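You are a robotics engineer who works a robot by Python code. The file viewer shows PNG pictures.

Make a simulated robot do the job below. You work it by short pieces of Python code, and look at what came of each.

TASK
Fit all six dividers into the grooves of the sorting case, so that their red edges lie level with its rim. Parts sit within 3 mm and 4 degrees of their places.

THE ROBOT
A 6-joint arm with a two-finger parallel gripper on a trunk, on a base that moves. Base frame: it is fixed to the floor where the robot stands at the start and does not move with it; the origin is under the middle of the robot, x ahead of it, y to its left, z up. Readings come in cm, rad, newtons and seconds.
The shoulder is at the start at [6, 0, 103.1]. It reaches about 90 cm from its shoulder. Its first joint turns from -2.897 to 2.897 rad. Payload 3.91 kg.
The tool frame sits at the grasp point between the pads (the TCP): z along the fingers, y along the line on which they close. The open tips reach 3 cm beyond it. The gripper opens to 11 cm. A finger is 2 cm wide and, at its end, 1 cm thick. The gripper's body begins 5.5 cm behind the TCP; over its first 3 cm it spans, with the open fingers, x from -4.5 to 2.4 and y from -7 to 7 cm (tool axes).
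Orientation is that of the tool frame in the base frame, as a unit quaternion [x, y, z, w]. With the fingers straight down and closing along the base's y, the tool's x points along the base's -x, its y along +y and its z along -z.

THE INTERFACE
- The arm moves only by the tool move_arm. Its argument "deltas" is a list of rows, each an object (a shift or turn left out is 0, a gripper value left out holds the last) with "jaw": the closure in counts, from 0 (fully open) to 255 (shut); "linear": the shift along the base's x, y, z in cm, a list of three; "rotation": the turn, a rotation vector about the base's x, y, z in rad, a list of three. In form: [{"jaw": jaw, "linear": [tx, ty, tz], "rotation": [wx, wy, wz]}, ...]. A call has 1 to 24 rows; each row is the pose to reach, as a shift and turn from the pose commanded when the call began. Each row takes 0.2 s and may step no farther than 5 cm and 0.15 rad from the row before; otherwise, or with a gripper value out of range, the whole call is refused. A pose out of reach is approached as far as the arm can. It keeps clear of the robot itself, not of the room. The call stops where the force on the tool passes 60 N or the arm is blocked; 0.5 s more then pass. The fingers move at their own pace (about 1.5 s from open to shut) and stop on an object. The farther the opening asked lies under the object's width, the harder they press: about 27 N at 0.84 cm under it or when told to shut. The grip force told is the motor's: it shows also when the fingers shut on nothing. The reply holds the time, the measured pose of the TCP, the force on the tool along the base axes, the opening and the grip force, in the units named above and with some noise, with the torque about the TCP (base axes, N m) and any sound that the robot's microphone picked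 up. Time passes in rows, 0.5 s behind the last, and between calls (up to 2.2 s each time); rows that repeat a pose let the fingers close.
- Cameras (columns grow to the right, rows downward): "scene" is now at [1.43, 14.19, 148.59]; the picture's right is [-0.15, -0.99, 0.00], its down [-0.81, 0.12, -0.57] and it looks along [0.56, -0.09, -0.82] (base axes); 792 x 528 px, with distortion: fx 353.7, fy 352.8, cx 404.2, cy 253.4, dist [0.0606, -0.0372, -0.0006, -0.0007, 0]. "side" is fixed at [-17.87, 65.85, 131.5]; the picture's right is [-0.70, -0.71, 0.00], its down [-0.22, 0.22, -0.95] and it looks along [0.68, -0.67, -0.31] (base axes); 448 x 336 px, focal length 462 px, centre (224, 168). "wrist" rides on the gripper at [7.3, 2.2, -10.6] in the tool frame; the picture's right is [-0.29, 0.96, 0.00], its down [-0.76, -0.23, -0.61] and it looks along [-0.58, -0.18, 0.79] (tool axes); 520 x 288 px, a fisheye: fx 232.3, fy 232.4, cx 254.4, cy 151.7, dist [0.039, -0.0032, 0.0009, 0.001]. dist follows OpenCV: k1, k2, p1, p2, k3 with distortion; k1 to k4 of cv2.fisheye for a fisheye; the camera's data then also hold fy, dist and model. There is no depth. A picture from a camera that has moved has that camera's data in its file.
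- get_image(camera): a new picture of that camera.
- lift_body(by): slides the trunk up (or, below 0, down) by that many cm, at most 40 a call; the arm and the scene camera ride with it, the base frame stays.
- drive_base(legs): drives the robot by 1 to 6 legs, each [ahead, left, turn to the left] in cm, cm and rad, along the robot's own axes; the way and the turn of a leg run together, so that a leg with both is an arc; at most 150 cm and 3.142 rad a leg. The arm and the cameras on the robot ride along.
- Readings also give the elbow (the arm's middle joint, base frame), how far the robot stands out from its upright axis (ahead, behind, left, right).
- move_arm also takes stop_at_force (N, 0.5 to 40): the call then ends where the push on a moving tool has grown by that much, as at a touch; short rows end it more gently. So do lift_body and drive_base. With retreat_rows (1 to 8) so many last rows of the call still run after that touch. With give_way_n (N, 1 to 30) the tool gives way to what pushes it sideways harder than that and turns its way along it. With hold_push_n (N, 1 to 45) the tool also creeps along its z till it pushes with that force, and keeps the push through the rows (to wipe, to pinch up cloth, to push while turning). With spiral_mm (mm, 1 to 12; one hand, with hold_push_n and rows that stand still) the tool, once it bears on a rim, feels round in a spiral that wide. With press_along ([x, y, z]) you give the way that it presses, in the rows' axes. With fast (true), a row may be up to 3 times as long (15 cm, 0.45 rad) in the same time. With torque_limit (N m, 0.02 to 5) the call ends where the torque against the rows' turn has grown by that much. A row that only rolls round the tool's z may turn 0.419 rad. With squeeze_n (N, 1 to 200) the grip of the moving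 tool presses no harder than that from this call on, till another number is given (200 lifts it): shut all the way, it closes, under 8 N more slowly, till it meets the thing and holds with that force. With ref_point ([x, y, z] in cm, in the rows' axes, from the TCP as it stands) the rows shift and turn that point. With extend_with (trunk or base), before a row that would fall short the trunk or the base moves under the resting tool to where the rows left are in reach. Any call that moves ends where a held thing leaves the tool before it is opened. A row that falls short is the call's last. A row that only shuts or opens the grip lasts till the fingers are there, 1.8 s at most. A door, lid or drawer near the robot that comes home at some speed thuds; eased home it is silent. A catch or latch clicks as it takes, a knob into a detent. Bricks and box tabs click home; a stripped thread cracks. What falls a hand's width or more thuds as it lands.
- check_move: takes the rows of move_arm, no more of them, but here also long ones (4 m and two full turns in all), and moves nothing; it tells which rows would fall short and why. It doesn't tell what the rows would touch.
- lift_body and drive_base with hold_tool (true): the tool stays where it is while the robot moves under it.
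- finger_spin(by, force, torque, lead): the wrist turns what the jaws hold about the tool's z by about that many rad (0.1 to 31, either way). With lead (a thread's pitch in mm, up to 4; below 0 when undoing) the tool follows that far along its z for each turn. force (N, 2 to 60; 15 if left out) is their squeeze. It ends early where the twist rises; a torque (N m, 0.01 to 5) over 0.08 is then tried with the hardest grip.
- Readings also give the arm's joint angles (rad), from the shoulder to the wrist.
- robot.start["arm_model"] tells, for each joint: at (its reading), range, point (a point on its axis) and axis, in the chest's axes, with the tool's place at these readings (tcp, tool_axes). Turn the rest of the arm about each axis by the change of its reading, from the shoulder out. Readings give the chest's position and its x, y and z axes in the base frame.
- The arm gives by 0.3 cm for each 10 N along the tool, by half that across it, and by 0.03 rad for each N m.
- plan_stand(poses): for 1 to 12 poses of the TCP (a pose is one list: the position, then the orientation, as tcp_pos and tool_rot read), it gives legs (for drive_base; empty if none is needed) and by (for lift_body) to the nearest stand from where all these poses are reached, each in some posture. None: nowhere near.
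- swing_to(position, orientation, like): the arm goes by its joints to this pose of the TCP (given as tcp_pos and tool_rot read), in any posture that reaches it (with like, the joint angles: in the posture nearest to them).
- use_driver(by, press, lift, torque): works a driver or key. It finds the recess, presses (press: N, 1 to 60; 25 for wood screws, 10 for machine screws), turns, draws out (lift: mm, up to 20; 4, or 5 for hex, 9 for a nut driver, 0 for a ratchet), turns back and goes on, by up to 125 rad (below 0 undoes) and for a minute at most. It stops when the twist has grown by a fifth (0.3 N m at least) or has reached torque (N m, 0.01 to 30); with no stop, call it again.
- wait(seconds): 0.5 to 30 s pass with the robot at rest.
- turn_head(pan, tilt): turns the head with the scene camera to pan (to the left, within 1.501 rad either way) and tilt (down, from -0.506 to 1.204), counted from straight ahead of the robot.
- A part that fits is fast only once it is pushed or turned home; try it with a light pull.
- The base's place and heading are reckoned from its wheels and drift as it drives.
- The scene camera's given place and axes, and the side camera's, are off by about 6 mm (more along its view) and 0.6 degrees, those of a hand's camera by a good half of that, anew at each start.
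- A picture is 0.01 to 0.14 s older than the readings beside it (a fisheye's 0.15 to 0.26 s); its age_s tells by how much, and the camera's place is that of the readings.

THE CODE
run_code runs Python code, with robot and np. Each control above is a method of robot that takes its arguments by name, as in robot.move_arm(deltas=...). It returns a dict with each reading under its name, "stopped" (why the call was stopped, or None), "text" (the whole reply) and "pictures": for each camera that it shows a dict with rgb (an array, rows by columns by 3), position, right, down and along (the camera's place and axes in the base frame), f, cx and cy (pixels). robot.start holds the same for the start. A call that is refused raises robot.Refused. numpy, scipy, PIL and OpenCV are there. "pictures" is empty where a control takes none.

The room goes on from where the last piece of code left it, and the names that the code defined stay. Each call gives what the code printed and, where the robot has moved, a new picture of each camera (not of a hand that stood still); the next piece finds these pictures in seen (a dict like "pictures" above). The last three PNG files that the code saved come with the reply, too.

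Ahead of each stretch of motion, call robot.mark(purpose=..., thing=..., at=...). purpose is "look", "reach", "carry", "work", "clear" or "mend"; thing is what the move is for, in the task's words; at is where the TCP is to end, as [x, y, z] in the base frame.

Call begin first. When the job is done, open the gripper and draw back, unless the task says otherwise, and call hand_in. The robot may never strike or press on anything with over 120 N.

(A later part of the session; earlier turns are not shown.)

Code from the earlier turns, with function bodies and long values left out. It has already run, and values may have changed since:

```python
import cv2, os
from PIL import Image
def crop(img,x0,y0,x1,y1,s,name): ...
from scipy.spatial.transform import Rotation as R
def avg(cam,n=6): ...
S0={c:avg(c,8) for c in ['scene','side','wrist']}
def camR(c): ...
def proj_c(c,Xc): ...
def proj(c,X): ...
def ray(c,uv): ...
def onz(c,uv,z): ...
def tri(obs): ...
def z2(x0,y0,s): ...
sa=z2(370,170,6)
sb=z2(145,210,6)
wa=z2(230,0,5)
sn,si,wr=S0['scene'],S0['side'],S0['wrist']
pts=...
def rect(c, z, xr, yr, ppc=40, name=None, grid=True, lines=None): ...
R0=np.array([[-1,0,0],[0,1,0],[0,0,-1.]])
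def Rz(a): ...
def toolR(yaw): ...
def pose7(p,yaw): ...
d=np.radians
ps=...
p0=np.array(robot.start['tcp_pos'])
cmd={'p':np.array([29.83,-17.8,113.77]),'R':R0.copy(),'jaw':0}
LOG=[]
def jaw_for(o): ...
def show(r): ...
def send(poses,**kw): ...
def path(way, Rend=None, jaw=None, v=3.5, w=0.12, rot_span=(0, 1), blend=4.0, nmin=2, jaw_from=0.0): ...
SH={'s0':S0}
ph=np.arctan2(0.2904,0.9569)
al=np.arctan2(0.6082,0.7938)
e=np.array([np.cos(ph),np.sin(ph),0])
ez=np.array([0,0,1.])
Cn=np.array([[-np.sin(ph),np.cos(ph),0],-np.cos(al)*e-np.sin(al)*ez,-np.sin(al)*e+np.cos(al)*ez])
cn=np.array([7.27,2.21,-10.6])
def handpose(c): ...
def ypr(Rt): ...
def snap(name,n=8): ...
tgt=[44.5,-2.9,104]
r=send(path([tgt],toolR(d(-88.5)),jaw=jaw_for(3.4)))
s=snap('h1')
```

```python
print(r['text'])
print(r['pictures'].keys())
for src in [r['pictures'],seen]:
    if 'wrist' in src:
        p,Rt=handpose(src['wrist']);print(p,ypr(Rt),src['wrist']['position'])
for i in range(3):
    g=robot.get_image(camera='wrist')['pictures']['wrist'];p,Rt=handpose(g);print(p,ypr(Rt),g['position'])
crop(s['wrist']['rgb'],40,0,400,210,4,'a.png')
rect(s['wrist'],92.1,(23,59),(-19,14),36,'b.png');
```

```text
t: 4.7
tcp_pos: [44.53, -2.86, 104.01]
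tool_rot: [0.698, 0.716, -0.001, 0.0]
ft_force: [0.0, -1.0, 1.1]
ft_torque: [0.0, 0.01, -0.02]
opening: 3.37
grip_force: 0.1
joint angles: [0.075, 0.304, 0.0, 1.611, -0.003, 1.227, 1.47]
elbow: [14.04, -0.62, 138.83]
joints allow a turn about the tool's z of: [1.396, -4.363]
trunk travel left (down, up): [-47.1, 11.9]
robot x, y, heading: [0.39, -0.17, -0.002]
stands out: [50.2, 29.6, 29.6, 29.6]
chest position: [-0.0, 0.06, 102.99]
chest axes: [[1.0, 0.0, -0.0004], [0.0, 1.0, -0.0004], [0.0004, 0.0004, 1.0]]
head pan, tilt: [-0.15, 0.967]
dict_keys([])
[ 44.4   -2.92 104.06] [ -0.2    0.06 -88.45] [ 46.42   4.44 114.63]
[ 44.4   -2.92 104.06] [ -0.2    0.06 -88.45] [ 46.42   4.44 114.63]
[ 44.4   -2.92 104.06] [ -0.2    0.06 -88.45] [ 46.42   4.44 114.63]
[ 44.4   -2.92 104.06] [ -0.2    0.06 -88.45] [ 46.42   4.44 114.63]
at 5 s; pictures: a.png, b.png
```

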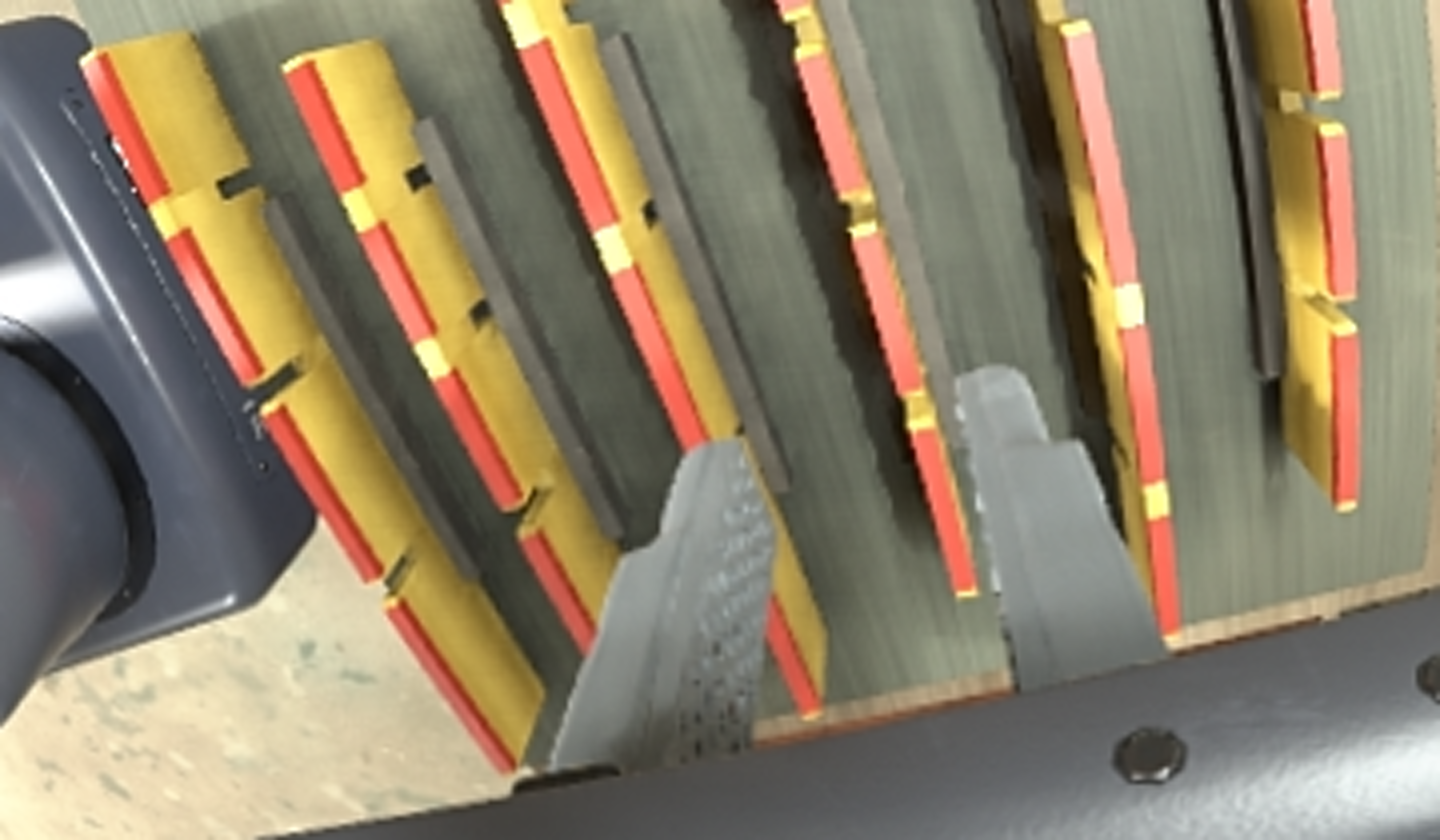

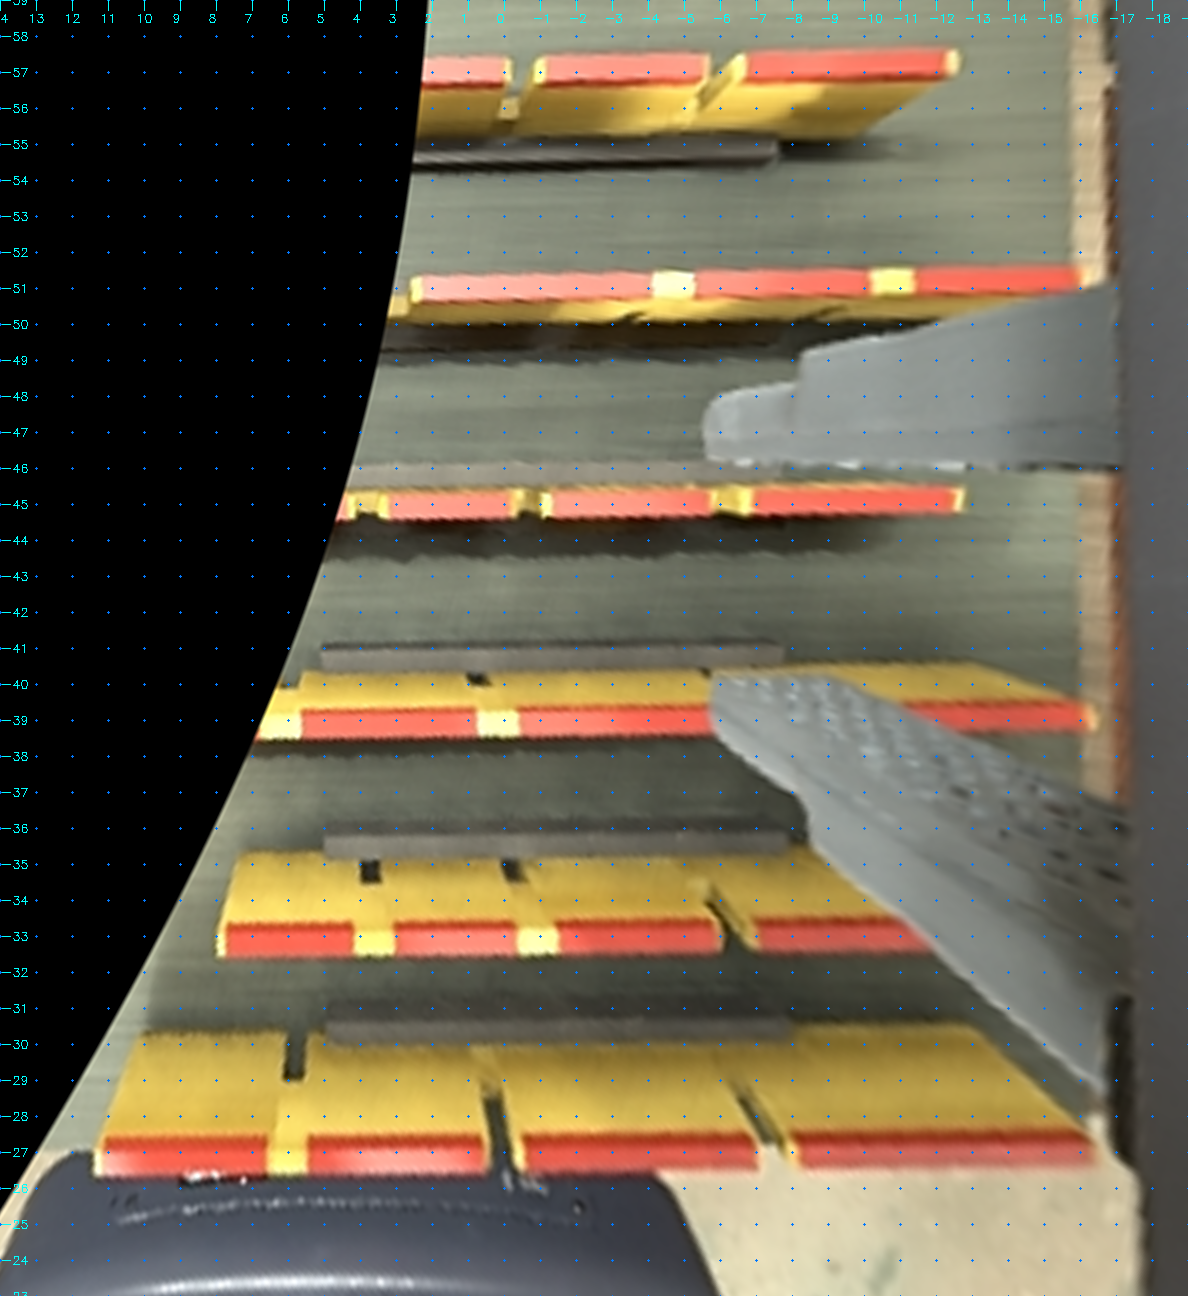

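```python
open('ba.py','w').write('''
import numpy as np, cv2
from scipy.spatial.transform import Rotation as R
from scipy.optimize import least_squares
from scipy.ndimage import map_coordinates, gaussian_filter1d
# name: (value, prior sd)
PRI={}
def addp(n,v,sd): PRI[n]=(float(v),float(sd)); PV[n]=float(v)
PV={}
for c,sr,sp in [('wrist',.35,.3),('scene',.6,.6),('side',.6,.6)]:
    for k in range(3): addp(f'{c}_r{k}',0,np.radians(sr)); addp(f'{c}_p{k}',0,sp*(1.5 if k==2 else 1))
    addp(f'{c}_f',0,.004)
addp('wrist_cx',0,.7);addp('wrist_cy',0,.7)
for n,v,sd in [('zt',87.1,1),('h',5,.4),('t',.7,.2),('Ls',20.5,.5),('Ll',27.5,.5),('s0',-5.95,.3),('s1',-1.55,.3),('s2',3.9,.3),('l0',-8.45,.3),('l1',-2.5,.3),('l2',4.9,.3),
   ('me',.2,.1),('ms',.58,.1),('hr',.35,.15),('sw',.8,.2),('cx',37.2,1.5),('cy',35.2,1.5),('ca',np.radians(1.5),.03),('zr',93.15,1),('a',19.7,.5),('b',26.7,.5),('w',1.2,.2),('gw',.8,.2),('gd',.45,.2)]: addp(n,v,sd)
# divider local frame: u along the length (slot 0 at -u), v across, w up from the top edge
DIV={1:('s','BTT',56.3,-1.8,-88.6),2:('l','BBT',50.6,-2.1,91.4),3:('s','TTT',44.7,-2.2,-88.6),4:('l','BBB',38.7,-2.4,-88.6),5:('s','BBT',32.7,-2.5,-88.6),6:('l','BTT',26.6,-2.7,-88.6)}
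for i,(k,pat,x,y,a) in DIV.items():
    addp(f'd{i}x',x,1.5);addp(f'd{i}y',y,1.5);addp(f'd{i}a',np.radians(a),.03)
def Rz(a): c,s=np.cos(a),np.sin(a); return np.array([[c,-s,0],[s,c,0],[0,0,1.]])
def rv(v): return cv2.Rodrigues(np.array(v,float))[0]
def cam(P,sh,name):
    c=SH[sh][name]
    if '_R' not in c: c['_R']=camR(c)
    q={k:c[k] for k in ('f','cx','cy','fy','dist','model','rgb','f32') if k in c}
    M=rv([P[f'{name}_r{k}'] for k in range(3)])@c['_R']
    q['position']=c['position']+np.array([P[f'{name}_p{k}'] for k in range(3)])@c['_R']
    q['fy']=c.get('fy',c['f'])*(1+P[name+'_f']);q['f']=c['f']*(1+P[name+'_f'])
    if name=='wrist': q['cx']+=P['wrist_cx'];q['cy']+=P['wrist_cy']
    q['right'],q['down'],q['along']=M;q['M']=M
    return q
def pj(c,X): return proj_c(c,(np.atleast_2d(X)-c['position'])@c['M'].T)
def caseframe(P): return np.array([P['cx'],P['cy'],P['zr']]),Rz(P['ca'])
def dims(P,i):
    k=DIV[i][0]; return P['L'+k],[P[f'{k}{j}'] for j in range(3)]
GOAL={3:0,1:1,5:2,6:0,2:1,4:2}
def goalframe(P,i):
    o,M=caseframe(P)
    if DIV[i][0]=='s': return o+M@[0,-P[f'l{GOAL[i]}'],0],M
    return o+M@[P[f's{GOAL[i]}'],0,0],M@Rz(-np.pi/2)
def frame(P,sh,ob):
    if ob=='case': return caseframe(P)
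    st=SH[sh].get('state',{}).get(ob,'rack')
    if st=='rack': return np.array([P[f'd{ob}x'],P[f'd{ob}y'],P['zt']+P['h']]),Rz(P[f'd{ob}a'])
    if st=='in': return goalframe(P,ob)
    p,M=SH[sh]['p'],SH[sh]['R']
    return p+M@[P[st+'x'],P[st+'y'],P[st+'z']],M@rv([P[st+'rx'],P[st+'ry'],P[st+'rz']])@HELD[st]
HELD={}
def solve(resf,free=None,loss='soft_l1',verbose=True):
    names=[n for n in PRI if free is None or free(n)]
    mu=np.array([PRI[n][0] for n in names]);sd=np.array([PRI[n][1] for n in names])
    def f(x):
        P=dict(PV);P.update(zip(names,mu+x*sd));r=resf(P)
        r=np.sign(r)*np.sqrt(4*np.log1p(r*r/4)) if loss=='cauchy' else np.sign(r)*np.sqrt(2*(np.sqrt(1+r*r)-1))
        return np.r_[r,x]
    o=least_squares(f,(np.array([PV[n] for n in names])-mu)/sd,method='lm',diff_step=None,max_nfev=20*len(names),xtol=1e-4,ftol=1e-5)
    PV.update(zip(names,mu+o.x*sd))
    C=np.linalg.inv(o.jac.T@o.jac);SD.update(zip(names,np.sqrt(np.diag(C))*sd))
    r=resf(PV)
    if verbose: print('n',len(r),'median|r|',np.median(np.abs(r)).round(2),'rms',np.sqrt(np.mean(r*r)).round(2))
SD={}
def rep(sel=None):
    out=[]
    for n in PRI:
        if sel and not sel(n): continue
        ang=('_r' in n) or n=='ca' or (n[0]=='d' and n[-1]=='a') or n[-2:] in('rx','ry','rz')
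        k=57.296 if ang else 1
        out.append(f'{n}={PV[n]*k:.3f}({SD.get(n,0)*k:.3f})')
    print(' '.join(out))
''')
exec(open('ba.py').read())
wb=z2(40,0,4)
# point observations: (shot, cam, object, local point fn, uv)
PO=[]
def end(i,sg): return lambda P:np.array([sg*dims(P,i)[0]/2,0,0])
def slot(i,j): return lambda P:np.array([dims(P,i)[1][j],0,0])
nm={id(sn):'scene',id(si):'side',id(wr):'wrist'}
for k,o in pts.items():
    if k[0]=='D':
        i=int(k[1]);sg=(-1 if k[2]=='L' else 1)*(-1 if i==2 else 1)
        for c,uv in o: PO.append(('s0',nm[id(c)],i,end(i,sg),uv))
def corner(sx,sy,out,bot=False): return lambda P:np.array([sx*(P['a']/2+out*P['w']),sy*(P['b']/2+out*P['w']),(P['zt']-P['zr']) if bot else 0])
for k,f in [('caseFR',corner(1,-1,1)),('caseNR',corner(-1,-1,1)),('caseNRb',corner(-1,-1,1,True)),('caseFRi',corner(1,-1,0)),('caseNRi',corner(-1,-1,0))]:
    for c,uv in pts[k]: PO.append(('s0',nm[id(c)],'case',f,uv))
for f,uv in [(corner(1,1,1),sb(220,210)),(corner(-1,1,1),sb(73,880)),(corner(1,1,0),sb(256,234)),(corner(-1,1,0),sb(130,831)),(corner(-1,1,1,True),sb(192,955))]: PO.append(('s0','scene','case',f,uv))
for i,f,uv in [(6,end(6,-1),(92,52)),(6,slot(6,0),(167,217)),(5,end(5,-1),(295,60)),(5,slot(5,0),(361,210)),(5,slot(5,1),(434,358)),(4,slot(4,0),(524,22)),(4,slot(4,1),(614,250)),(4,end(4,1),(813,718)),(3,end(3,1),(968,597)),(2,slot(2,1),(1130,306)),(2,slot(2,0),(1156,501)),(1,end(1,1),(1346,510))]:
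    PO.append(('h1','wrist',i,f,wb(*uv)))
for i,f,uv in [(6,slot(6,0),(891,5)),(5,slot(5,0),(837,211)),(5,slot(5,1),(707,237)),(4,slot(4,0),(908,381)),(4,slot(4,1),(750,414)),(2,slot(2,1),(628,747)),(2,slot(2,0),(474,788))]:
    PO.append(('s0','wrist',i,f,wa(*uv)))
for i,f,uv in [(6,slot(6,0),(372,882)),(5,slot(5,0),(407,693)),(5,slot(5,1),(549,671)),(4,slot(4,0),(289,546)),(4,slot(4,1),(469,520)),(4,slot(4,2),(691,485)),(2,slot(2,1),(521,229)),(2,slot(2,0),(683,205)),(1,slot(1,0),(258,141))]:
    PO.append(('s0','scene',i,f,sa(*uv)))
def res_pts(P):
    cs={};out=[]
    for sh,cn_,ob,f,uv in PO:
        if (sh,cn_) not in cs: cs[sh,cn_]=cam(P,sh,cn_)
        o,M=frame(P,sh,ob);out.append((pj(cs[sh,cn_],o+M@f(P))[0]-uv)/.4)
    return np.concatenate(out)
solve(res_pts);rep()
```

```text
n 154 median|r| 0.31 rms 0.47
wrist_r0=-0.362(0.165) wrist_p0=-0.101(0.116) wrist_r1=-0.150(0.192) wrist_p1=0.259(0.189) wrist_r2=0.424(0.169) wrist_p2=0.392(0.254) wrist_f=0.001(0.003) scene_r0=-0.392(0.185) scene_p0=-0.196(0.263) scene_r1=-0.253(0.182) scene_p1=-0.163(0.280) scene_r2=-0.424(0.175) scene_p2=-0.149(0.429) scene_f=-0.000(0.004) side_r0=-0.247(0.129) side_p0=-0.136(0.360) side_r1=-0.058(0.192) side_p1=0.243(0.319) side_r2=-0.370(0.140) side_p2=0.287(0.560) side_f=-0.000(0.004) wrist_cx=-0.087(0.648) wrist_cy=-0.134(0.631) zt=87.158(0.301) h=4.953(0.094) t=0.700(0.200) Ls=20.588(0.107) Ll=27.572(0.136) s0=-5.970(0.049) s1=-1.498(0.043) s2=3.900(0.300) l0=-8.481(0.050) l1=-2.481(0.036) l2=4.966(0.086) me=0.200(0.100) ms=0.580(0.100) hr=0.350(0.150) sw=0.800(0.200) cx=38.006(0.191) cy=35.220(0.252) ca=1.255(0.218) zr=93.215(0.289) a=19.815(0.114) b=26.813(0.163) w=1.193(0.029) gw=0.800(0.200) gd=0.450(0.200) d1x=56.781(0.098) d1y=-2.285(0.089) d1a=-88.764(0.350) d2x=50.819(0.069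) d2y=-2.408(0.080) d2a=91.310(0.263) d3x=44.855(0.069) d3y=-2.544(0.078) d3a=-88.902(0.273) d4x=38.855(0.073) d4y=-2.655(0.077) d4a=-88.787(0.225) d5x=32.901(0.089) d5y=-2.790(0.084) d5a=-88.802(0.250) d6x=26.948(0.110) d6y=-2.931(0.094) d6a=-88.957(0.227)
at 5 s; pictures: none, as the robot has not moved
```

```python
robot.mark(purpose='reach',thing='first short divider',at=[44.88,-3.5,92.3])
r=send(path([[44.88,-3.5,97.0]],toolR(d(-88.78)),v=2.5))
s=snap('h2')
crop(s['wrist']['rgb'],40,0,440,210,4,'a.png')
print(r['text'])
```

```text
{'t': 5.9, 'stopped': None, 'tcp_pos': [44.93, -3.47, 97.05], 'tool_rot': [0.698, 0.716, -0.001, 0.0], 'ft_force': [0.1, -0.1, 0.2], 'ft_torque': [0.01, -0.02, -0.01], 'opening': 3.37, 'grip_force': 0.1}
   ["joints allow a turn about the tool's z of: [1.571, -4.363]"]
h2 hand [44.93 -3.55 97.01] [ -0.19   0.13 -88.49] cmd [44.88 -3.5  97.  ] [  0.     0.   -88.78] scene [  1.51  14.21 148.59]
t: 5.9
tcp_pos: [44.93, -3.47, 97.05]
tool_rot: [0.698, 0.716, -0.001, 0.0]
ft_force: [0.1, -0.1, 0.2]
ft_torque: [0.01, -0.02, -0.01]
opening: 3.37
grip_force: 0.1
joint angles: [0.091, 0.415, 0.0, 1.703, -0.003, 1.025, 1.456]
elbow: [18.05, -0.93, 137.77]
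joints allow a turn about the tool's z of: [1.571, -4.363]
trunk travel left (down, up): [-47.1, 11.9]
robot x, y, heading: [0.39, -0.17, -0.002]
stands out: [50.6, 29.6, 29.6, 29.6]
chest position: [0.13, -0.03, 103.04]
chest axes: [[1.0, 0.0, -0.0006], [0.0, 1.0, -0.0004], [0.0006, 0.0004, 1.0]]
head pan, tilt: [-0.15, 0.967]
at 6 s; pictures: scene, wrist, side, a.png
```

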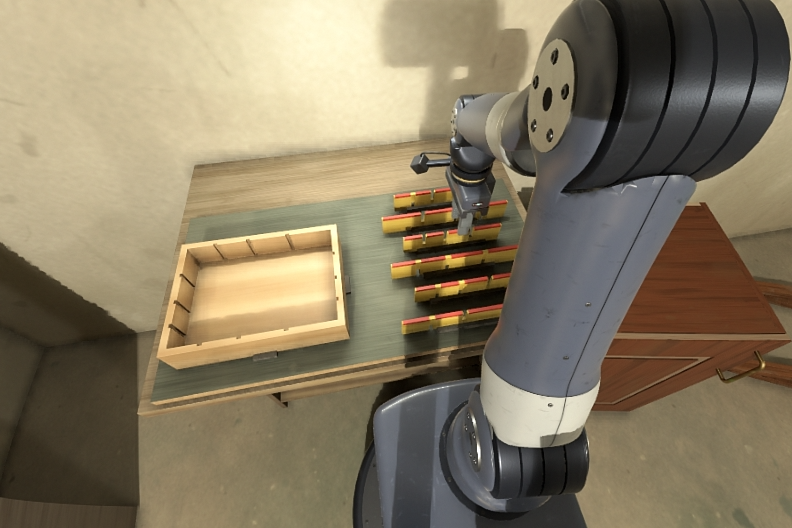

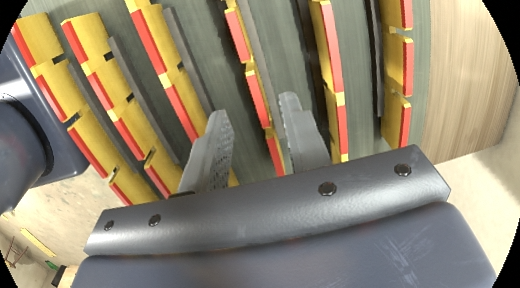

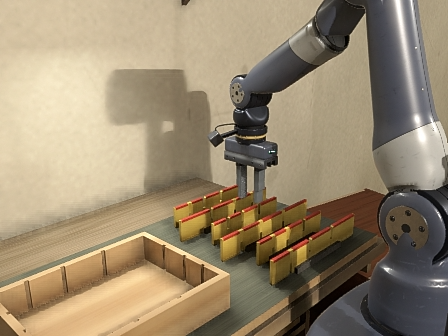

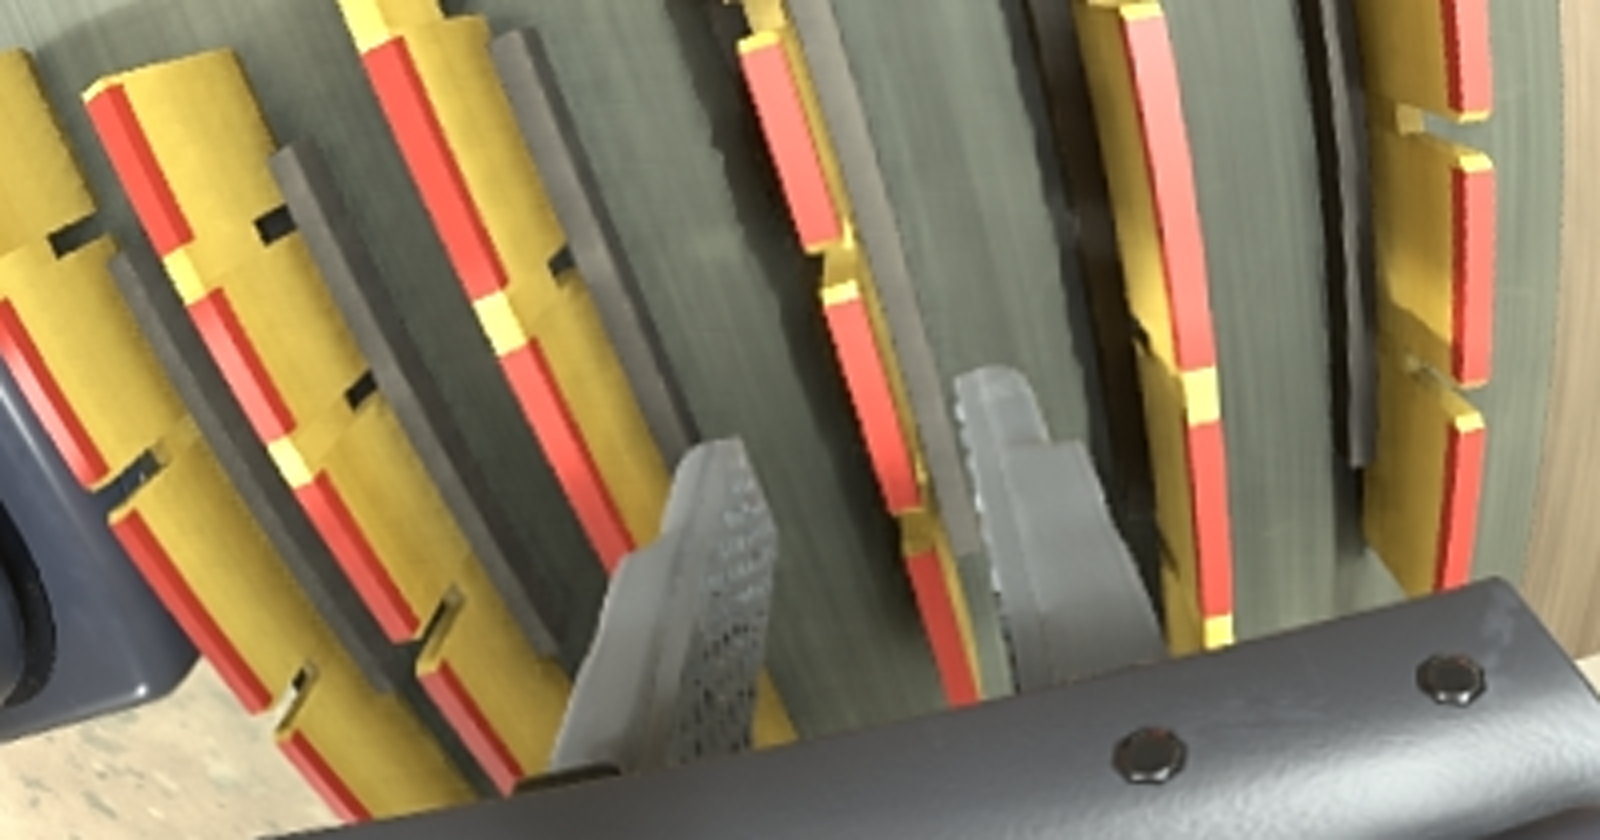

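```python
open('ed.py','w').write('''
def div_edges(P,i):
    L,sl=dims(P,i);t=P['t']/2;h=P['h'];E=[];pat=DIV[i][1];tr=t+P['tr']
    b=[-L/2+P['me']]+[v for s in sl for v in (s-P['ms'],s+P['ms'])]+[L/2-P['me']]
    for k in range(4):
        u0,u1=b[2*k],b[2*k+1]
        for sg in(-1,1):
            E.append([[u0,sg*tr,0],[u1,sg*tr,0]])
            E.append([[u0,sg*tr,-P['hr']],[u1,sg*tr,-P['hr']]])
        E.append([[u0,-t,0],[u0,t,0]]);E.append([[u1,-t,0],[u1,t,0]])
    for e in(-1,1):
        E.append([[e*L/2,-t,0],[e*L/2,t,0]])
        for sg in(-1,1):
            E.append([[e*L/2,sg*t,0],[e*L/2,sg*t,-h+.6]])
            E.append([[e*(L/2-.6),sg*t,-h],[e*8.8,sg*t,-h]])
    return np.array(E)
def div_kind(k):
    if k<24: return ['top','low','top','low','cap','cap'][k%6]
    return ['end','vert','bot','vert','bot'][(k-24)%5]
def div_boxes(P,i,rack):
    L,sl=dims(P,i);t=P['t']/2-.02
    B=[([-L/2+.02,-t,-P['h']],[L/2-.02,t,-.02])]
    if rack: B.append(([-7.9,-1.3,-P['h']],[7.9,1.3,-P['h']+1.3]))
    return B
def case_edges(P):
    a,b,w,g,gd=P['a']/2,P['b']/2,P['w'],P['gw']/2,P['gd'];E=[]
    gx=[P[f's{j}'] for j in range(3)];gy=[-P[f'l{j}'] for j in (2,1,0)]
    for s in(-1,1):
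        E.append([[s*(a+w),-b-w,0],[s*(a+w),b+w,0]]);E.append([[-a-w,s*(b+w),0],[a+w,s*(b+w),0]])
        by=[-b]+[v for y in gy for v in(y-g,y+g)]+[b];bx=[-a]+[v for x in gx for v in(x-g,x+g)]+[a]
        for k in range(4):
            E.append([[s*a,by[2*k],0],[s*a,by[2*k+1],0]]);E.append([[bx[2*k],s*b,0],[bx[2*k+1],s*b,0]])
    for s in(-1,1):
        for e in(-1,1):
            for y in gy:
                E.append([[s*a,y+e*g,0],[s*(a+gd),y+e*g,0]]);E.append([[s*a,y+e*P['gw2']/2,-.6],[s*a,y+e*P['gw2']/2,-4.6]])
            for x in gx:
                E.append([[x+e*g,s*b,0],[x+e*g,s*(b+gd),0]]);E.append([[x+e*P['gw2']/2,s*b,-.6],[x+e*P['gw2']/2,s*b,-4.6]])
    for s in(-1,1):
        for y in gy: E.append([[s*(a+gd),y-g,0],[s*(a+gd),y+g,0]])
        for x in gx: E.append([[x-g,s*(b+gd),0],[x+g,s*(b+gd),0]])
    return np.array(E)
def case_kind(k): return 'rim' if k<20 else (['gside','gvert'][k%2] if k<68 else 'gback')
def case_boxes(P):
    a,b,w=P['a']/2+.02,P['b']/2+.02,P['w']-.04
    return [([a,-b-w,-6],[a+w,b+w,-.02]),([-a-w,-b-w,-6],[-a,b+w,-.02]),([-a,b,-6],[a,b+w,-.02]),([-a,-b-w,-6],[a,-b,-.02])]
def hit(C,X,lo,hi):
    D=X-C;D=np.where(np.abs(D)<1e-9,1e-9,D);t0=(np.array(lo)-C)/D;t1=(np.array(hi)-C)/D
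    tn=np.minimum(t0,t1).max(1);tf=np.maximum(t0,t1).min(1)
    return (tn<tf)&(tf>0)&(tn<1)
OBS=['case',1,2,3,4,5,6]
def edges_of(P,ob): return case_edges(P) if ob=='case' else div_edges(P,ob)
WM=np.ones((288,520),np.uint8)
cv2.fillPoly(WM,[np.array([[60,288],[80,245],[99,204],[200,185],[300,164],[418,138],[460,185],[505,288]])],0)
yy,xx=np.mgrid[:288,:520];WM[np.hypot(xx-254.4,yy-151.7)>265]=0
def visible(P,sh,name,c,X):
    S=SH[sh];ok=((X-c['position'])@c['M'][2]>1)
    uv=pj(c,X);H,W=c['rgb'].shape[:2]
    ok&=(uv[:,0]>3)&(uv[:,0]<W-4)&(uv[:,1]>3)&(uv[:,1]<H-4)
    iu=np.clip(np.nan_to_num(uv),0,[W-1,H-1]).round().astype(int)
    if name=='wrist': ok&=WM[iu[:,1],iu[:,0]]>0
    if 'mask' in S[name]: ok&=S[name]['mask'][iu[:,1],iu[:,0]]>0
    for ob in OBS:
        o,M=frame(P,sh,ob)
        B=case_boxes(P) if ob=='case' else div_boxes(P,ob,S.get('state',{}).get(ob,'rack')=='rack')
        for lo,hi in B: ok&=~hit((c['position']-o)@M,(X-o)@M,lo,hi)
    o,M=S['p'],S['R'];g=S['open']/2
    B=[([-1.3,g-.08,-5.5],[1.3,g+1.2,3.25]),([-1.3,-g-1.2,-5.5],[1.3,-g+.08,3.25]),([-1.6,g,-5.5],[1.6,g+1.8,.8]),([-1.6,-g-1.8,-5.5],[1.6,-g,.8])]
    if name!='wrist': B+=[([-5,-7.5,-32],[5,7.5,-5.2]),([0,-1,-15],[10,5,-8])]
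    for lo,hi in B: ok&=~hit((c['position']-o)@M,(X-o)@M,lo,hi)
    return ok
EO={}
def measure(sh,name,search=2.0,obs=None):
    P=PV;c=cam(P,sh,name);img=c['f32'];rows=[]
    for ob in OBS:
        o,M=frame(P,sh,ob);E=edges_of(P,ob)@M.T+o
        cl=(c['position']-o)@M
        for k,(A,B) in enumerate(E):
            kind=case_kind(k) if ob=='case' else div_kind(k)
            q=pj(c,np.array([A,(A+B)/2,B]));ln=np.linalg.norm(np.diff(q,axis=0),axis=1).sum()
            if not np.isfinite(ln) or ln>900: continue
            n=max(1,int(ln/1.0))
            for j,t in enumerate((np.arange(n)+.5)/n):
                use=(ln>2.2 and j==n//2) if ln<9 else (j%4==2 and 2<t*ln<ln-2)
                if kind=='top':   # silhouette side only
                    sg=-1 if k%6==0 else 1
                    if sg*cl[1]>P['t']/2: continue
                if kind=='vert':
                    e=-1 if k<29 else 1;sg=-1 if (k-24)%5==1 else 1
                    if (sg*cl[1]>P['t']/2)==(e*cl[0]>dims(P,ob)[0]/2): use=False
                rows.append((OBS.index(ob),k,t,use,*(A+t*(B-A)),*((B-A)/np.linalg.norm(B-A)),ln))
    rows=np.array(rows,float);rows=rows[visible(P,sh,name,c,rows[:,4:7])]
    uv=pj(c,rows[:,4:7]);tg=pj(c,rows[:,4:7]+.02*rows[:,7:10])-uv;tg/=np.linalg.norm(tg,axis=1)[:,None];nr=np.stack([-tg[:,1],tg[:,0]],1)
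    ss=np.arange(-search-2,search+2.01,.125);out=[]
    from scipy.ndimage import spline_filter
    sp=[spline_filter(img[...,k],3) for k in range(3)]
    for i in np.where(rows[:,3]>0)[0]:
        if obs is not None and OBS[int(rows[i,0])] not in obs: continue
        dd=uv-uv[i];other=((rows[:,0]!=rows[i,0])|(rows[:,1]!=rows[i,1]))&(np.abs(dd@tg[i])<.8)&(np.abs(dd@nr[i])<2.4)
        if other.any(): continue
        offs=[-1,0,1] if rows[i,10]>6 else [0]
        pr=np.mean([[map_coordinates(sp[k],(uv[i]+a*tg[i]+ss[:,None]*nr[i]).T[::-1],order=3,prefilter=False,mode='nearest') for k in range(3)] for a in offs],0)
        g=np.linalg.norm(gaussian_filter1d(pr,3,axis=1,order=1),axis=0)*8
        pk=[j for j in range(1,len(ss)-1) if g[j]>=g[j-1] and g[j]>g[j+1] and abs(ss[j])<=search and g[j]>14]
        if not pk: continue
        j=max(pk,key=lambda j:g[j]*np.exp(-ss[j]**2/(2*search**2)))
        x=ss[j]+.125*.5*(g[j-1]-g[j+1])/(g[j-1]-2*g[j]+g[j+1])
        sig=.25*np.sqrt(1+(30/g[j])**2)*np.sqrt(max(1,rows[i,10]/14))
        out.append((*rows[i,:3],*(uv[i]+x*nr[i]),*nr[i],sig))
    EO[sh,name]=np.array(out).reshape(-1,8);return EO[sh,name]
def res_view(P,key,cache=None,raw=False):
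    sh,name=key;O=EO[key];c=cam(P,sh,name);X=np.zeros((len(O),3));cache={} if cache is None else cache
    for oi in np.unique(O[:,0]).astype(int):
        ob=OBS[oi];m=O[:,0]==oi
        if ob not in cache: cache[ob]=edges_of(P,ob)
        E=cache[ob][O[m,1].astype(int)];o,M=frame(P,sh,ob)
        X[m]=(E[:,0]+O[m,2:3]*(E[:,1]-E[:,0]))@M.T+o
    r=((pj(c,X)-O[:,3:5])*O[:,5:7]).sum(1)
    return r if raw else r/O[:,7]
EXTRA=[]
def res_edges(P,keys=None):
    cache={};return np.concatenate([res_view(P,k,cache) for k in (keys or EO) if len(EO[k])]+[np.atleast_1d(f(P)) for f in EXTRA])
def overlay(sh,name,box,sc_,fn,pts=True,obs=None):
    P=PV;c=cam(P,sh,name);x0,y0,x1,y1=box
    im=cv2.resize(c['rgb'][y0:y1,x0:x1],None,fx=sc_,fy=sc_,interpolation=cv2.INTER_CUBIC)
    T=lambda uv:((uv-[x0,y0]+.5)*sc_-.5)
    for ob in (obs or OBS):
        o,M=frame(P,sh,ob);E=edges_of(P,ob)@M.T+o
        X=np.concatenate([A+np.linspace(0,1,max(5,int(np.linalg.norm(B-A)*12)))[:,None]*(B-A) for A,B in E])
        X=X[visible(P,sh,name,c,X)]
        for u,v in T(pj(c,X)).round().astype(int):
            if 0<=u<im.shape[1] and 0<=v<im.shape[0]: im[v,u]=(0,0,255)
    if pts and (sh,name) in EO:
        for u,v in T(EO[sh,name][:,3:5]).round().astype(int): cv2.circle(im,(int(u),int(v)),2,(0,255,255),-1)
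    Image.fromarray(im).save(fn)
def stats(keys=None):
    for k in (keys or EO):
        if len(EO[k]): r=res_view(PV,k,raw=True);print(k,len(r),'med %.2f rms %.2f'%(np.median(np.abs(r)),np.sqrt(np.mean(r*r))),end=' | ')
    print()
''')
exec(open('ed.py').read())
addp('tr',0.01,.02);addp('gw2',.8,.2)
SH['s0']['open']=10.98;SH['h1']['open']=3.37;SH['h2']['open']=3.37
import time
views=[('s0','scene'),('s0','side'),('s0','wrist'),('h1','wrist'),('h2','wrist')]
t0=time.time()
for sr in (2.5,1.5,1.2):
    for v in views: measure(*v,search=sr)
    solve(lambda P:np.r_[res_edges(P),res_pts(P)*.7],loss='cauchy');stats()
rep();print(time.time()-t0)
overlay('h2','wrist',(20,0,440,210),4,'a.png');overlay('s0','scene',(145,170,570,380),4,'b.png');overlay('s0','side',(0,170,370,336),4,'c.png')
```

```text
n 2206 median|r| 0.62 rms 1.82
('s0', 'scene') 626 med 0.17 rms 0.61 | ('s0', 'side') 462 med 0.20 rms 0.67 | ('s0', 'wrist') 289 med 0.32 rms 0.53 | ('h1', 'wrist') 354 med 0.37 rms 0.51 | ('h2', 'wrist') 321 med 0.42 rms 1.20 | 
n 2173 median|r| 0.54 rms 1.29
('s0', 'scene') 620 med 0.17 rms 0.44 | ('s0', 'side') 455 med 0.14 rms 0.49 | ('s0', 'wrist') 265 med 0.33 rms 0.46 | ('h1', 'wrist') 362 med 0.32 rms 0.52 | ('h2', 'wrist') 317 med 0.35 rms 0.47 | 
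n 2219 median|r| 0.48 rms 1.05
('s0', 'scene') 614 med 0.17 rms 0.43 | ('s0', 'side') 459 med 0.09 rms 0.26 | ('s0', 'wrist') 289 med 0.27 rms 0.43 | ('h1', 'wrist') 356 med 0.33 rms 0.48 | ('h2', 'wrist') 347 med 0.34 rms 0.46 | 
wrist_r0=-0.390(0.072) wrist_p0=-0.602(0.065) wrist_r1=-0.340(0.153) wrist_p1=0.271(0.169) wrist_r2=0.510(0.145) wrist_p2=0.562(0.218) wrist_f=-0.003(0.001) scene_r0=-0.406(0.078) scene_p0=-0.356(0.175) scene_r1=-0.158(0.118) scene_p1=0.242(0.187) scene_r2=-0.081(0.148) scene_p2=-0.397(0.303) scene_f=-0.007(0.003) side_r0=-0.213(0.043) side_p0=0.656(0.329) side_r1=0.464(0.173) side_p1=0.344(0.265) side_r2=-0.311(0.068) side_p2=-0.674(0.272) side_f=-0.002(0.002) wrist_cx=-2.267(0.515) wrist_cy=1.664(0.362) zt=86.986(0.273) h=4.923(0.021) t=0.618(0.022) Ls=20.838(0.042) Ll=27.840(0.052) s0=-6.016(0.016) s1=-1.525(0.013) s2=3.988(0.016) l0=-8.509(0.019) l1=-2.512(0.013) l2=4.988(0.016) me=0.201(0.100) ms=0.551(0.004) hr=0.477(0.011) sw=0.800(0.200) cx=37.454(0.164) cy=35.738(0.091) ca=1.644(0.182) zr=93.142(0.273) a=20.050(0.038) b=27.044(0.055) w=1.212(0.012) gw=0.660(0.052) gd=0.395(0.014) d1x=56.820(0.056) d1y=-2.056(0.046) d1a=-88.337(0.196) d2x=50.777(0.051) d2y=-2.144(0.033) d2a=91.737(0.190) d3x=44.782(0.049) d3y=-2.331(0.027) d3a=-88.209(0.186) d4x=38.660(0.048) d4y=-2.498(0.033) d4a=-88.339(0.182) d5x=32.645(0.049) d5y=-2.672(0.047) d5a=-88.303(0.182) d6x=26.650(0.052) d6y=-2.828(0.064) d6a=-88.413(0.180) tr=-0.006(0.011) gw2=0.740(0.016)
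8.967254161834717
at 6 s; pictures: a.png, b.png, c.png
```

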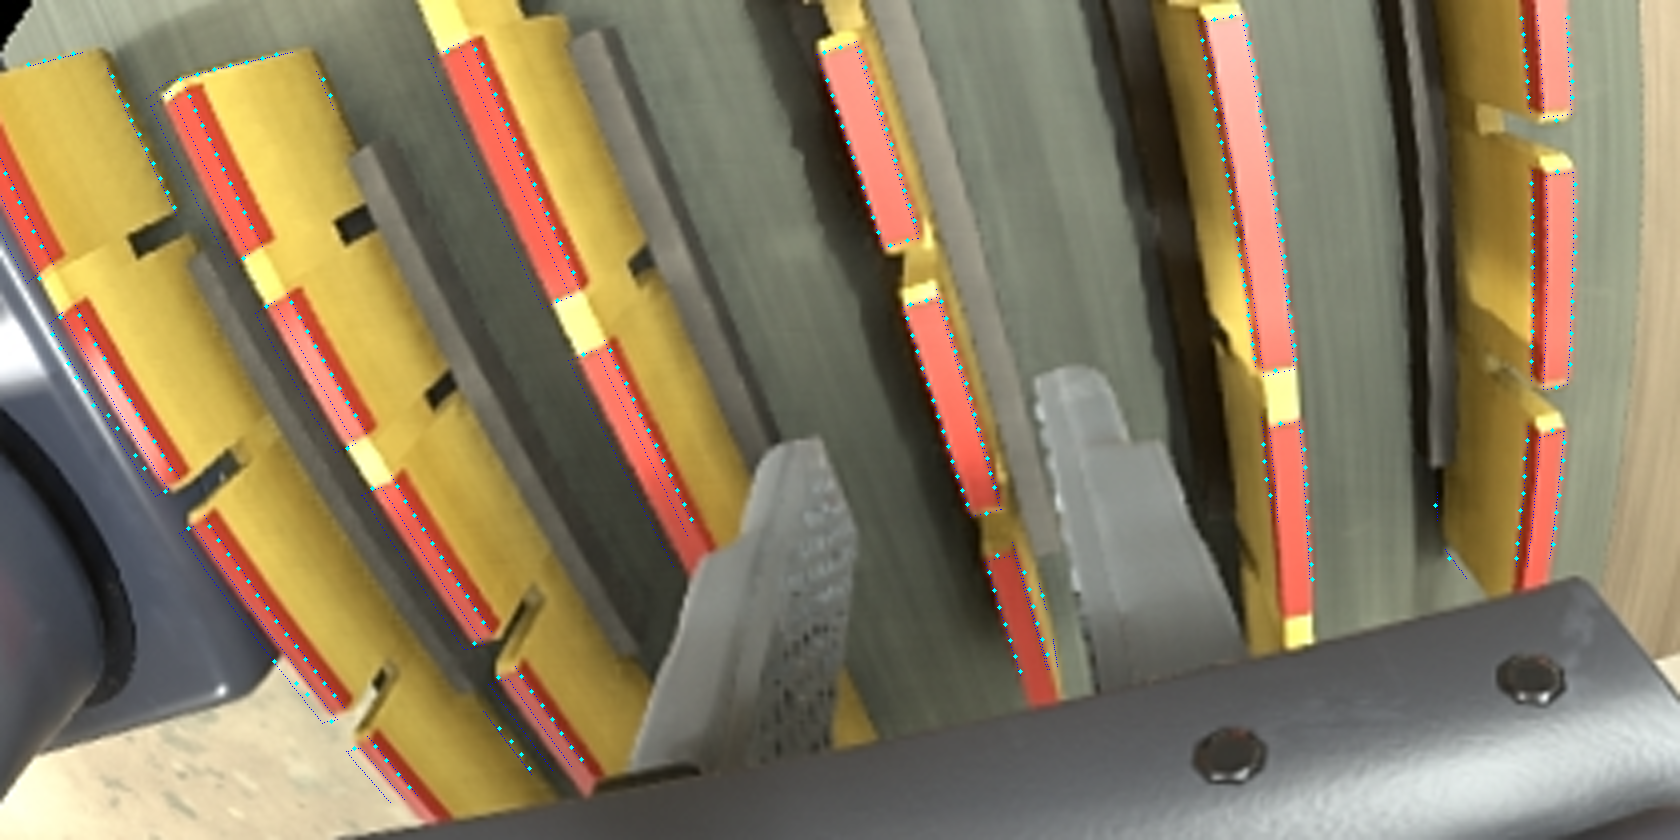

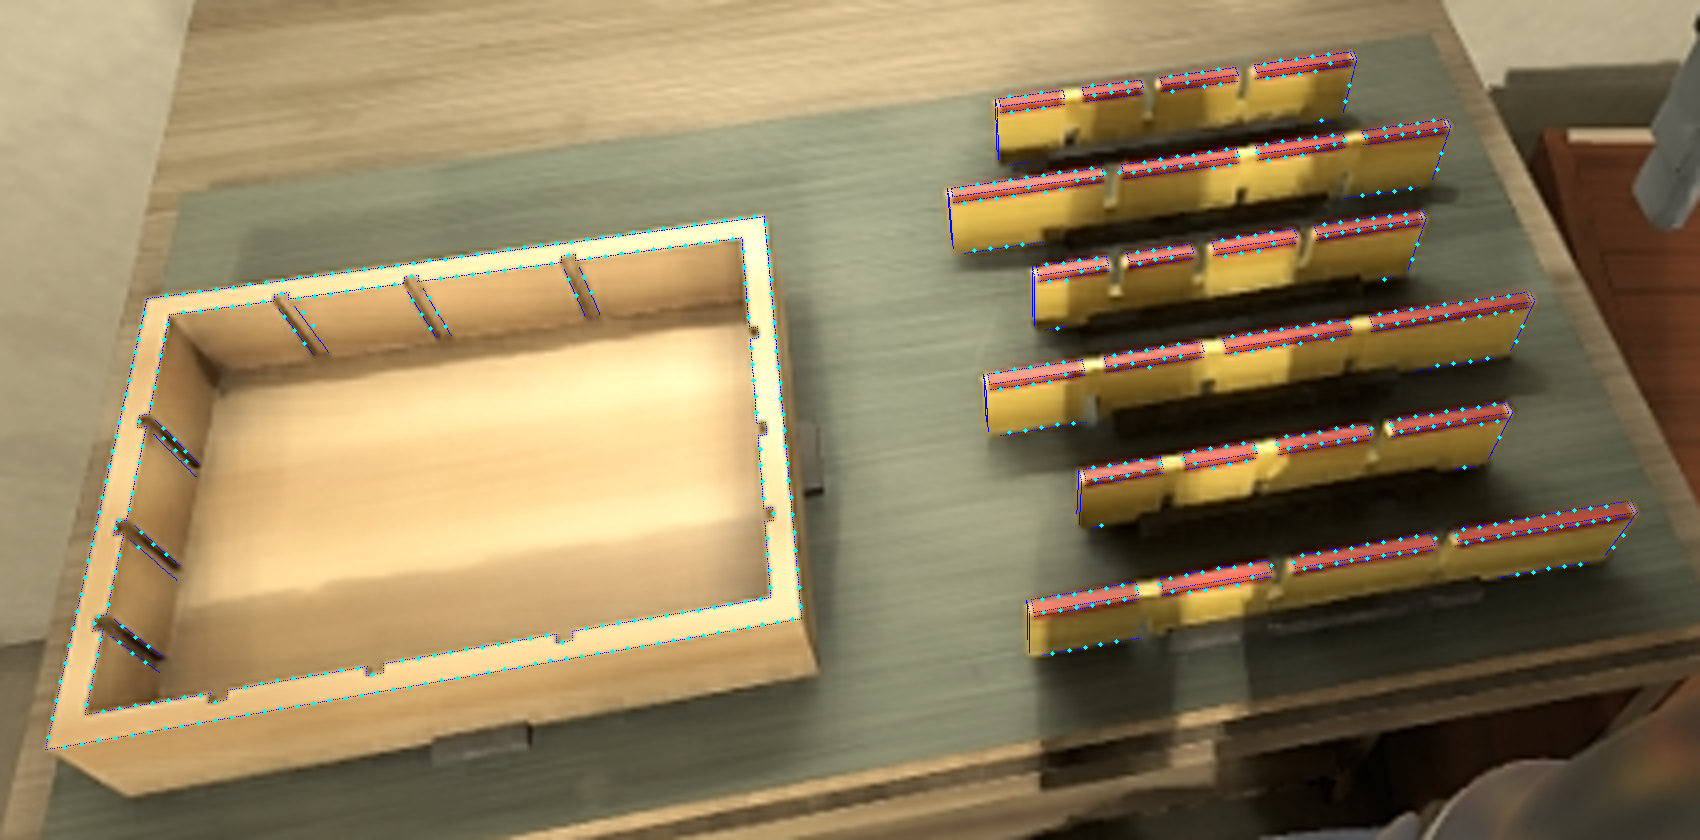

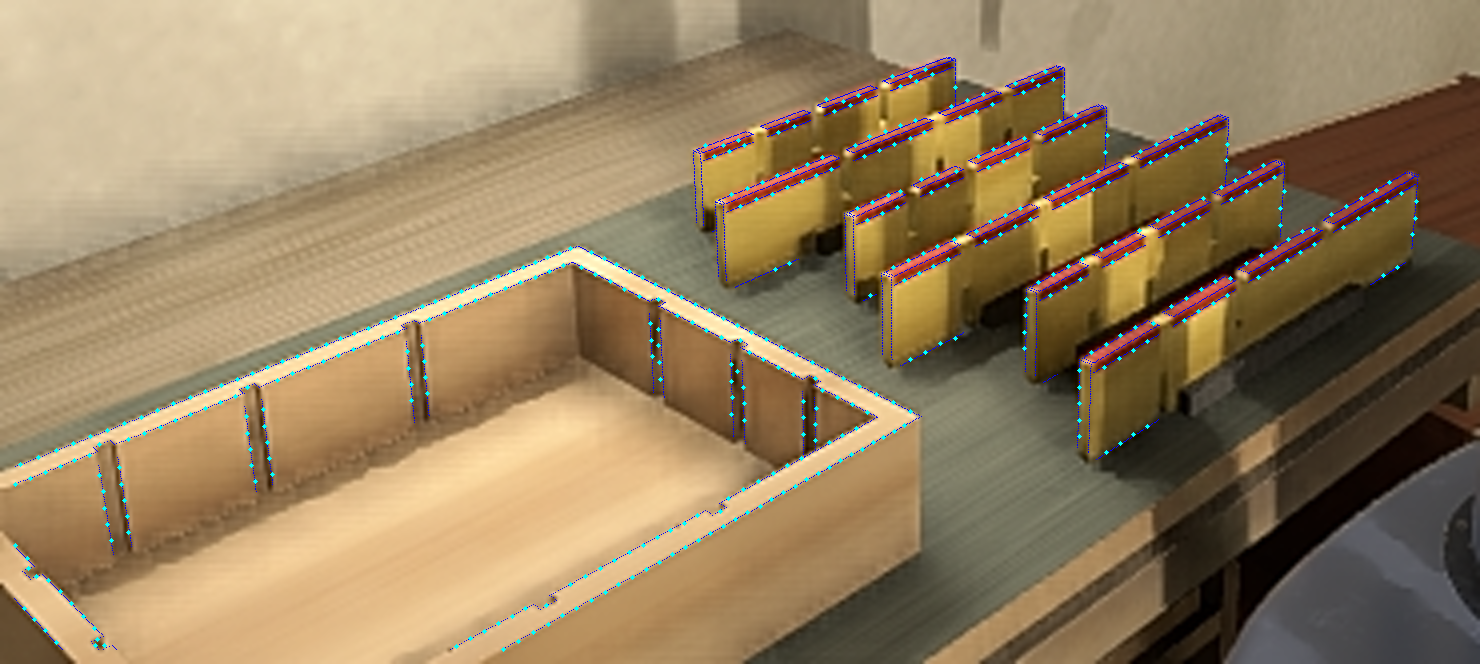

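```python
for i,f,uv in [(5,end(5,-1),(96,87)),(5,slot(5,0),(186,277)),(5,slot(5,1),(292,461)),(4,slot(4,1),(501,322)),(2,slot(2,1),(1201,395)),(2,slot(2,0),(1218,633))]:
    PO.append(('h2','wrist',i,f,wb(*uv)))
for n in PRI: PV[n]=PRI[n][0]
solve(res_pts);rep()
print(np.round(res_pts(PV)[-12:]*.4,1))
PV.update(t=.6,ms=.55,hr=.4,gw=.72,gw2=.72,gd=.4,s2=PV['l2']*.8)
for sr in (2.5,1.5,1.2):
    for v in views: measure(*v,search=sr if v[1]=='wrist' else 1.2)
    solve(lambda P:np.r_[res_edges(P),res_pts(P)*.7],loss='cauchy');stats()
rep()
overlay('h2','wrist',(20,0,440,210),4,'a.png');overlay('h1','wrist',(20,0,440,210),4,'b.png');overlay('s0','wrist',(230,0,520,190),5,'c.png')
```

```text
n 166 median|r| 0.44 rms 0.91
wrist_r0=-0.702(0.157) wrist_p0=-0.570(0.104) wrist_r1=-0.482(0.186) wrist_p1=0.257(0.185) wrist_r2=0.244(0.167) wrist_p2=0.140(0.243) wrist_f=0.003(0.003) scene_r0=-0.378(0.185) scene_p0=-0.669(0.261) scene_r1=-0.263(0.183) scene_p1=0.344(0.276) scene_r2=-0.394(0.175) scene_p2=-1.146(0.412) scene_f=-0.002(0.004) side_r0=-0.231(0.133) side_p0=-0.271(0.362) side_r1=-0.015(0.191) side_p1=0.633(0.320) side_r2=-0.371(0.140) side_p2=-1.449(0.516) side_f=-0.003(0.004) wrist_cx=-0.673(0.642) wrist_cy=1.098(0.608) zt=86.594(0.294) h=4.993(0.098) t=0.700(0.200) Ls=21.027(0.092) Ll=28.135(0.116) s0=-6.109(0.043) s1=-1.541(0.043) s2=3.900(0.300) l0=-8.656(0.045) l1=-2.536(0.035) l2=5.064(0.087) me=0.200(0.100) ms=0.580(0.100) hr=0.350(0.150) sw=0.800(0.200) cx=37.711(0.191) cy=36.228(0.215) ca=1.292(0.217) zr=92.762(0.284) a=20.181(0.105) b=27.301(0.152) w=1.221(0.030) gw=0.800(0.200) gd=0.450(0.200) d1x=56.928(0.095) d1y=-2.031(0.086) d1a=-88.660(0.350) d2x=50.844(0.069) d2y=-2.121(0.071) d2a=91.328(0.268) d3x=44.727(0.068) d3y=-2.269(0.070) d3a=-88.996(0.275) d4x=38.614(0.068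) d4y=-2.376(0.067) d4a=-88.742(0.229) d5x=32.576(0.081) d5y=-2.527(0.078) d5a=-88.755(0.246) d6x=26.477(0.094) d6y=-2.679(0.088) d6a=-88.832(0.227) tr=0.010(0.020) gw2=0.800(0.200)
[-0.9  0.3 -0.3  0.3 -0.8  0.7 -0.9  1.  -1.7  0.4 -1.1  0.7]
n 2301 median|r| 0.43 rms 1.25
('s0', 'scene') 606 med 0.15 rms 0.41 | ('s0', 'side') 455 med 0.09 rms 0.27 | ('s0', 'wrist') 297 med 0.32 rms 0.65 | ('h1', 'wrist') 363 med 0.24 rms 0.47 | ('h2', 'wrist') 414 med 0.30 rms 0.78 | 
n 2384 median|r| 0.41 rms 0.95
('s0', 'scene') 614 med 0.13 rms 0.30 | ('s0', 'side') 459 med 0.10 rms 0.24 | ('s0', 'wrist') 308 med 0.33 rms 0.51 | ('h1', 'wrist') 401 med 0.28 rms 0.51 | ('h2', 'wrist') 436 med 0.21 rms 0.36 | 
n 2382 median|r| 0.41 rms 0.92
('s0', 'scene') 613 med 0.13 rms 0.29 | ('s0', 'side') 463 med 0.11 rms 0.24 | ('s0', 'wrist') 305 med 0.33 rms 0.49 | ('h1', 'wrist') 396 med 0.26 rms 0.50 | ('h2', 'wrist') 439 med 0.19 rms 0.33 | 
wrist_r0=-0.463(0.066) wrist_p0=-1.247(0.066) wrist_r1=-0.438(0.149) wrist_p1=-0.246(0.169) wrist_r2=0.766(0.143) wrist_p2=-0.146(0.218) wrist_f=-0.008(0.001) scene_r0=-0.839(0.075) scene_p0=-1.196(0.181) scene_r1=-0.007(0.117) scene_p1=1.735(0.187) scene_r2=0.258(0.145) scene_p2=-3.108(0.305) scene_f=-0.008(0.003) side_r0=-0.202(0.042) side_p0=1.082(0.336) side_r1=0.970(0.169) side_p1=0.877(0.265) side_r2=-0.314(0.068) side_p2=-5.052(0.272) side_f=-0.006(0.002) wrist_cx=-4.519(0.500) wrist_cy=1.168(0.345) zt=86.258(0.273) h=4.900(0.022) t=0.698(0.022) Ls=21.774(0.041) Ll=29.067(0.051) s0=-6.304(0.016) s1=-1.560(0.014) s2=4.229(0.017) l0=-8.901(0.019) l1=-2.624(0.014) l2=5.250(0.017) me=0.199(0.100) ms=0.575(0.004) hr=0.537(0.011) sw=0.800(0.200) cx=36.600(0.167) cy=37.957(0.088) ca=2.104(0.180) zr=92.510(0.273) a=20.977(0.037) b=28.117(0.054) w=1.257(0.012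) gw=0.676(0.053) gd=0.407(0.014) d1x=57.364(0.057) d1y=-1.353(0.045) d1a=-87.907(0.193) d2x=50.887(0.053) d2y=-1.454(0.032) d2a=92.188(0.185) d3x=44.473(0.050) d3y=-1.663(0.026) d3a=-87.753(0.181) d4x=38.157(0.048) d4y=-1.877(0.033) d4a=-87.920(0.179) d5x=31.889(0.048) d5y=-2.096(0.048) d5a=-87.855(0.177) d6x=25.649(0.051) d6y=-2.288(0.066) d6a=-87.875(0.176) tr=-0.019(0.011) gw2=0.761(0.017)
at 6 s; pictures: a.png, b.png, c.png
```

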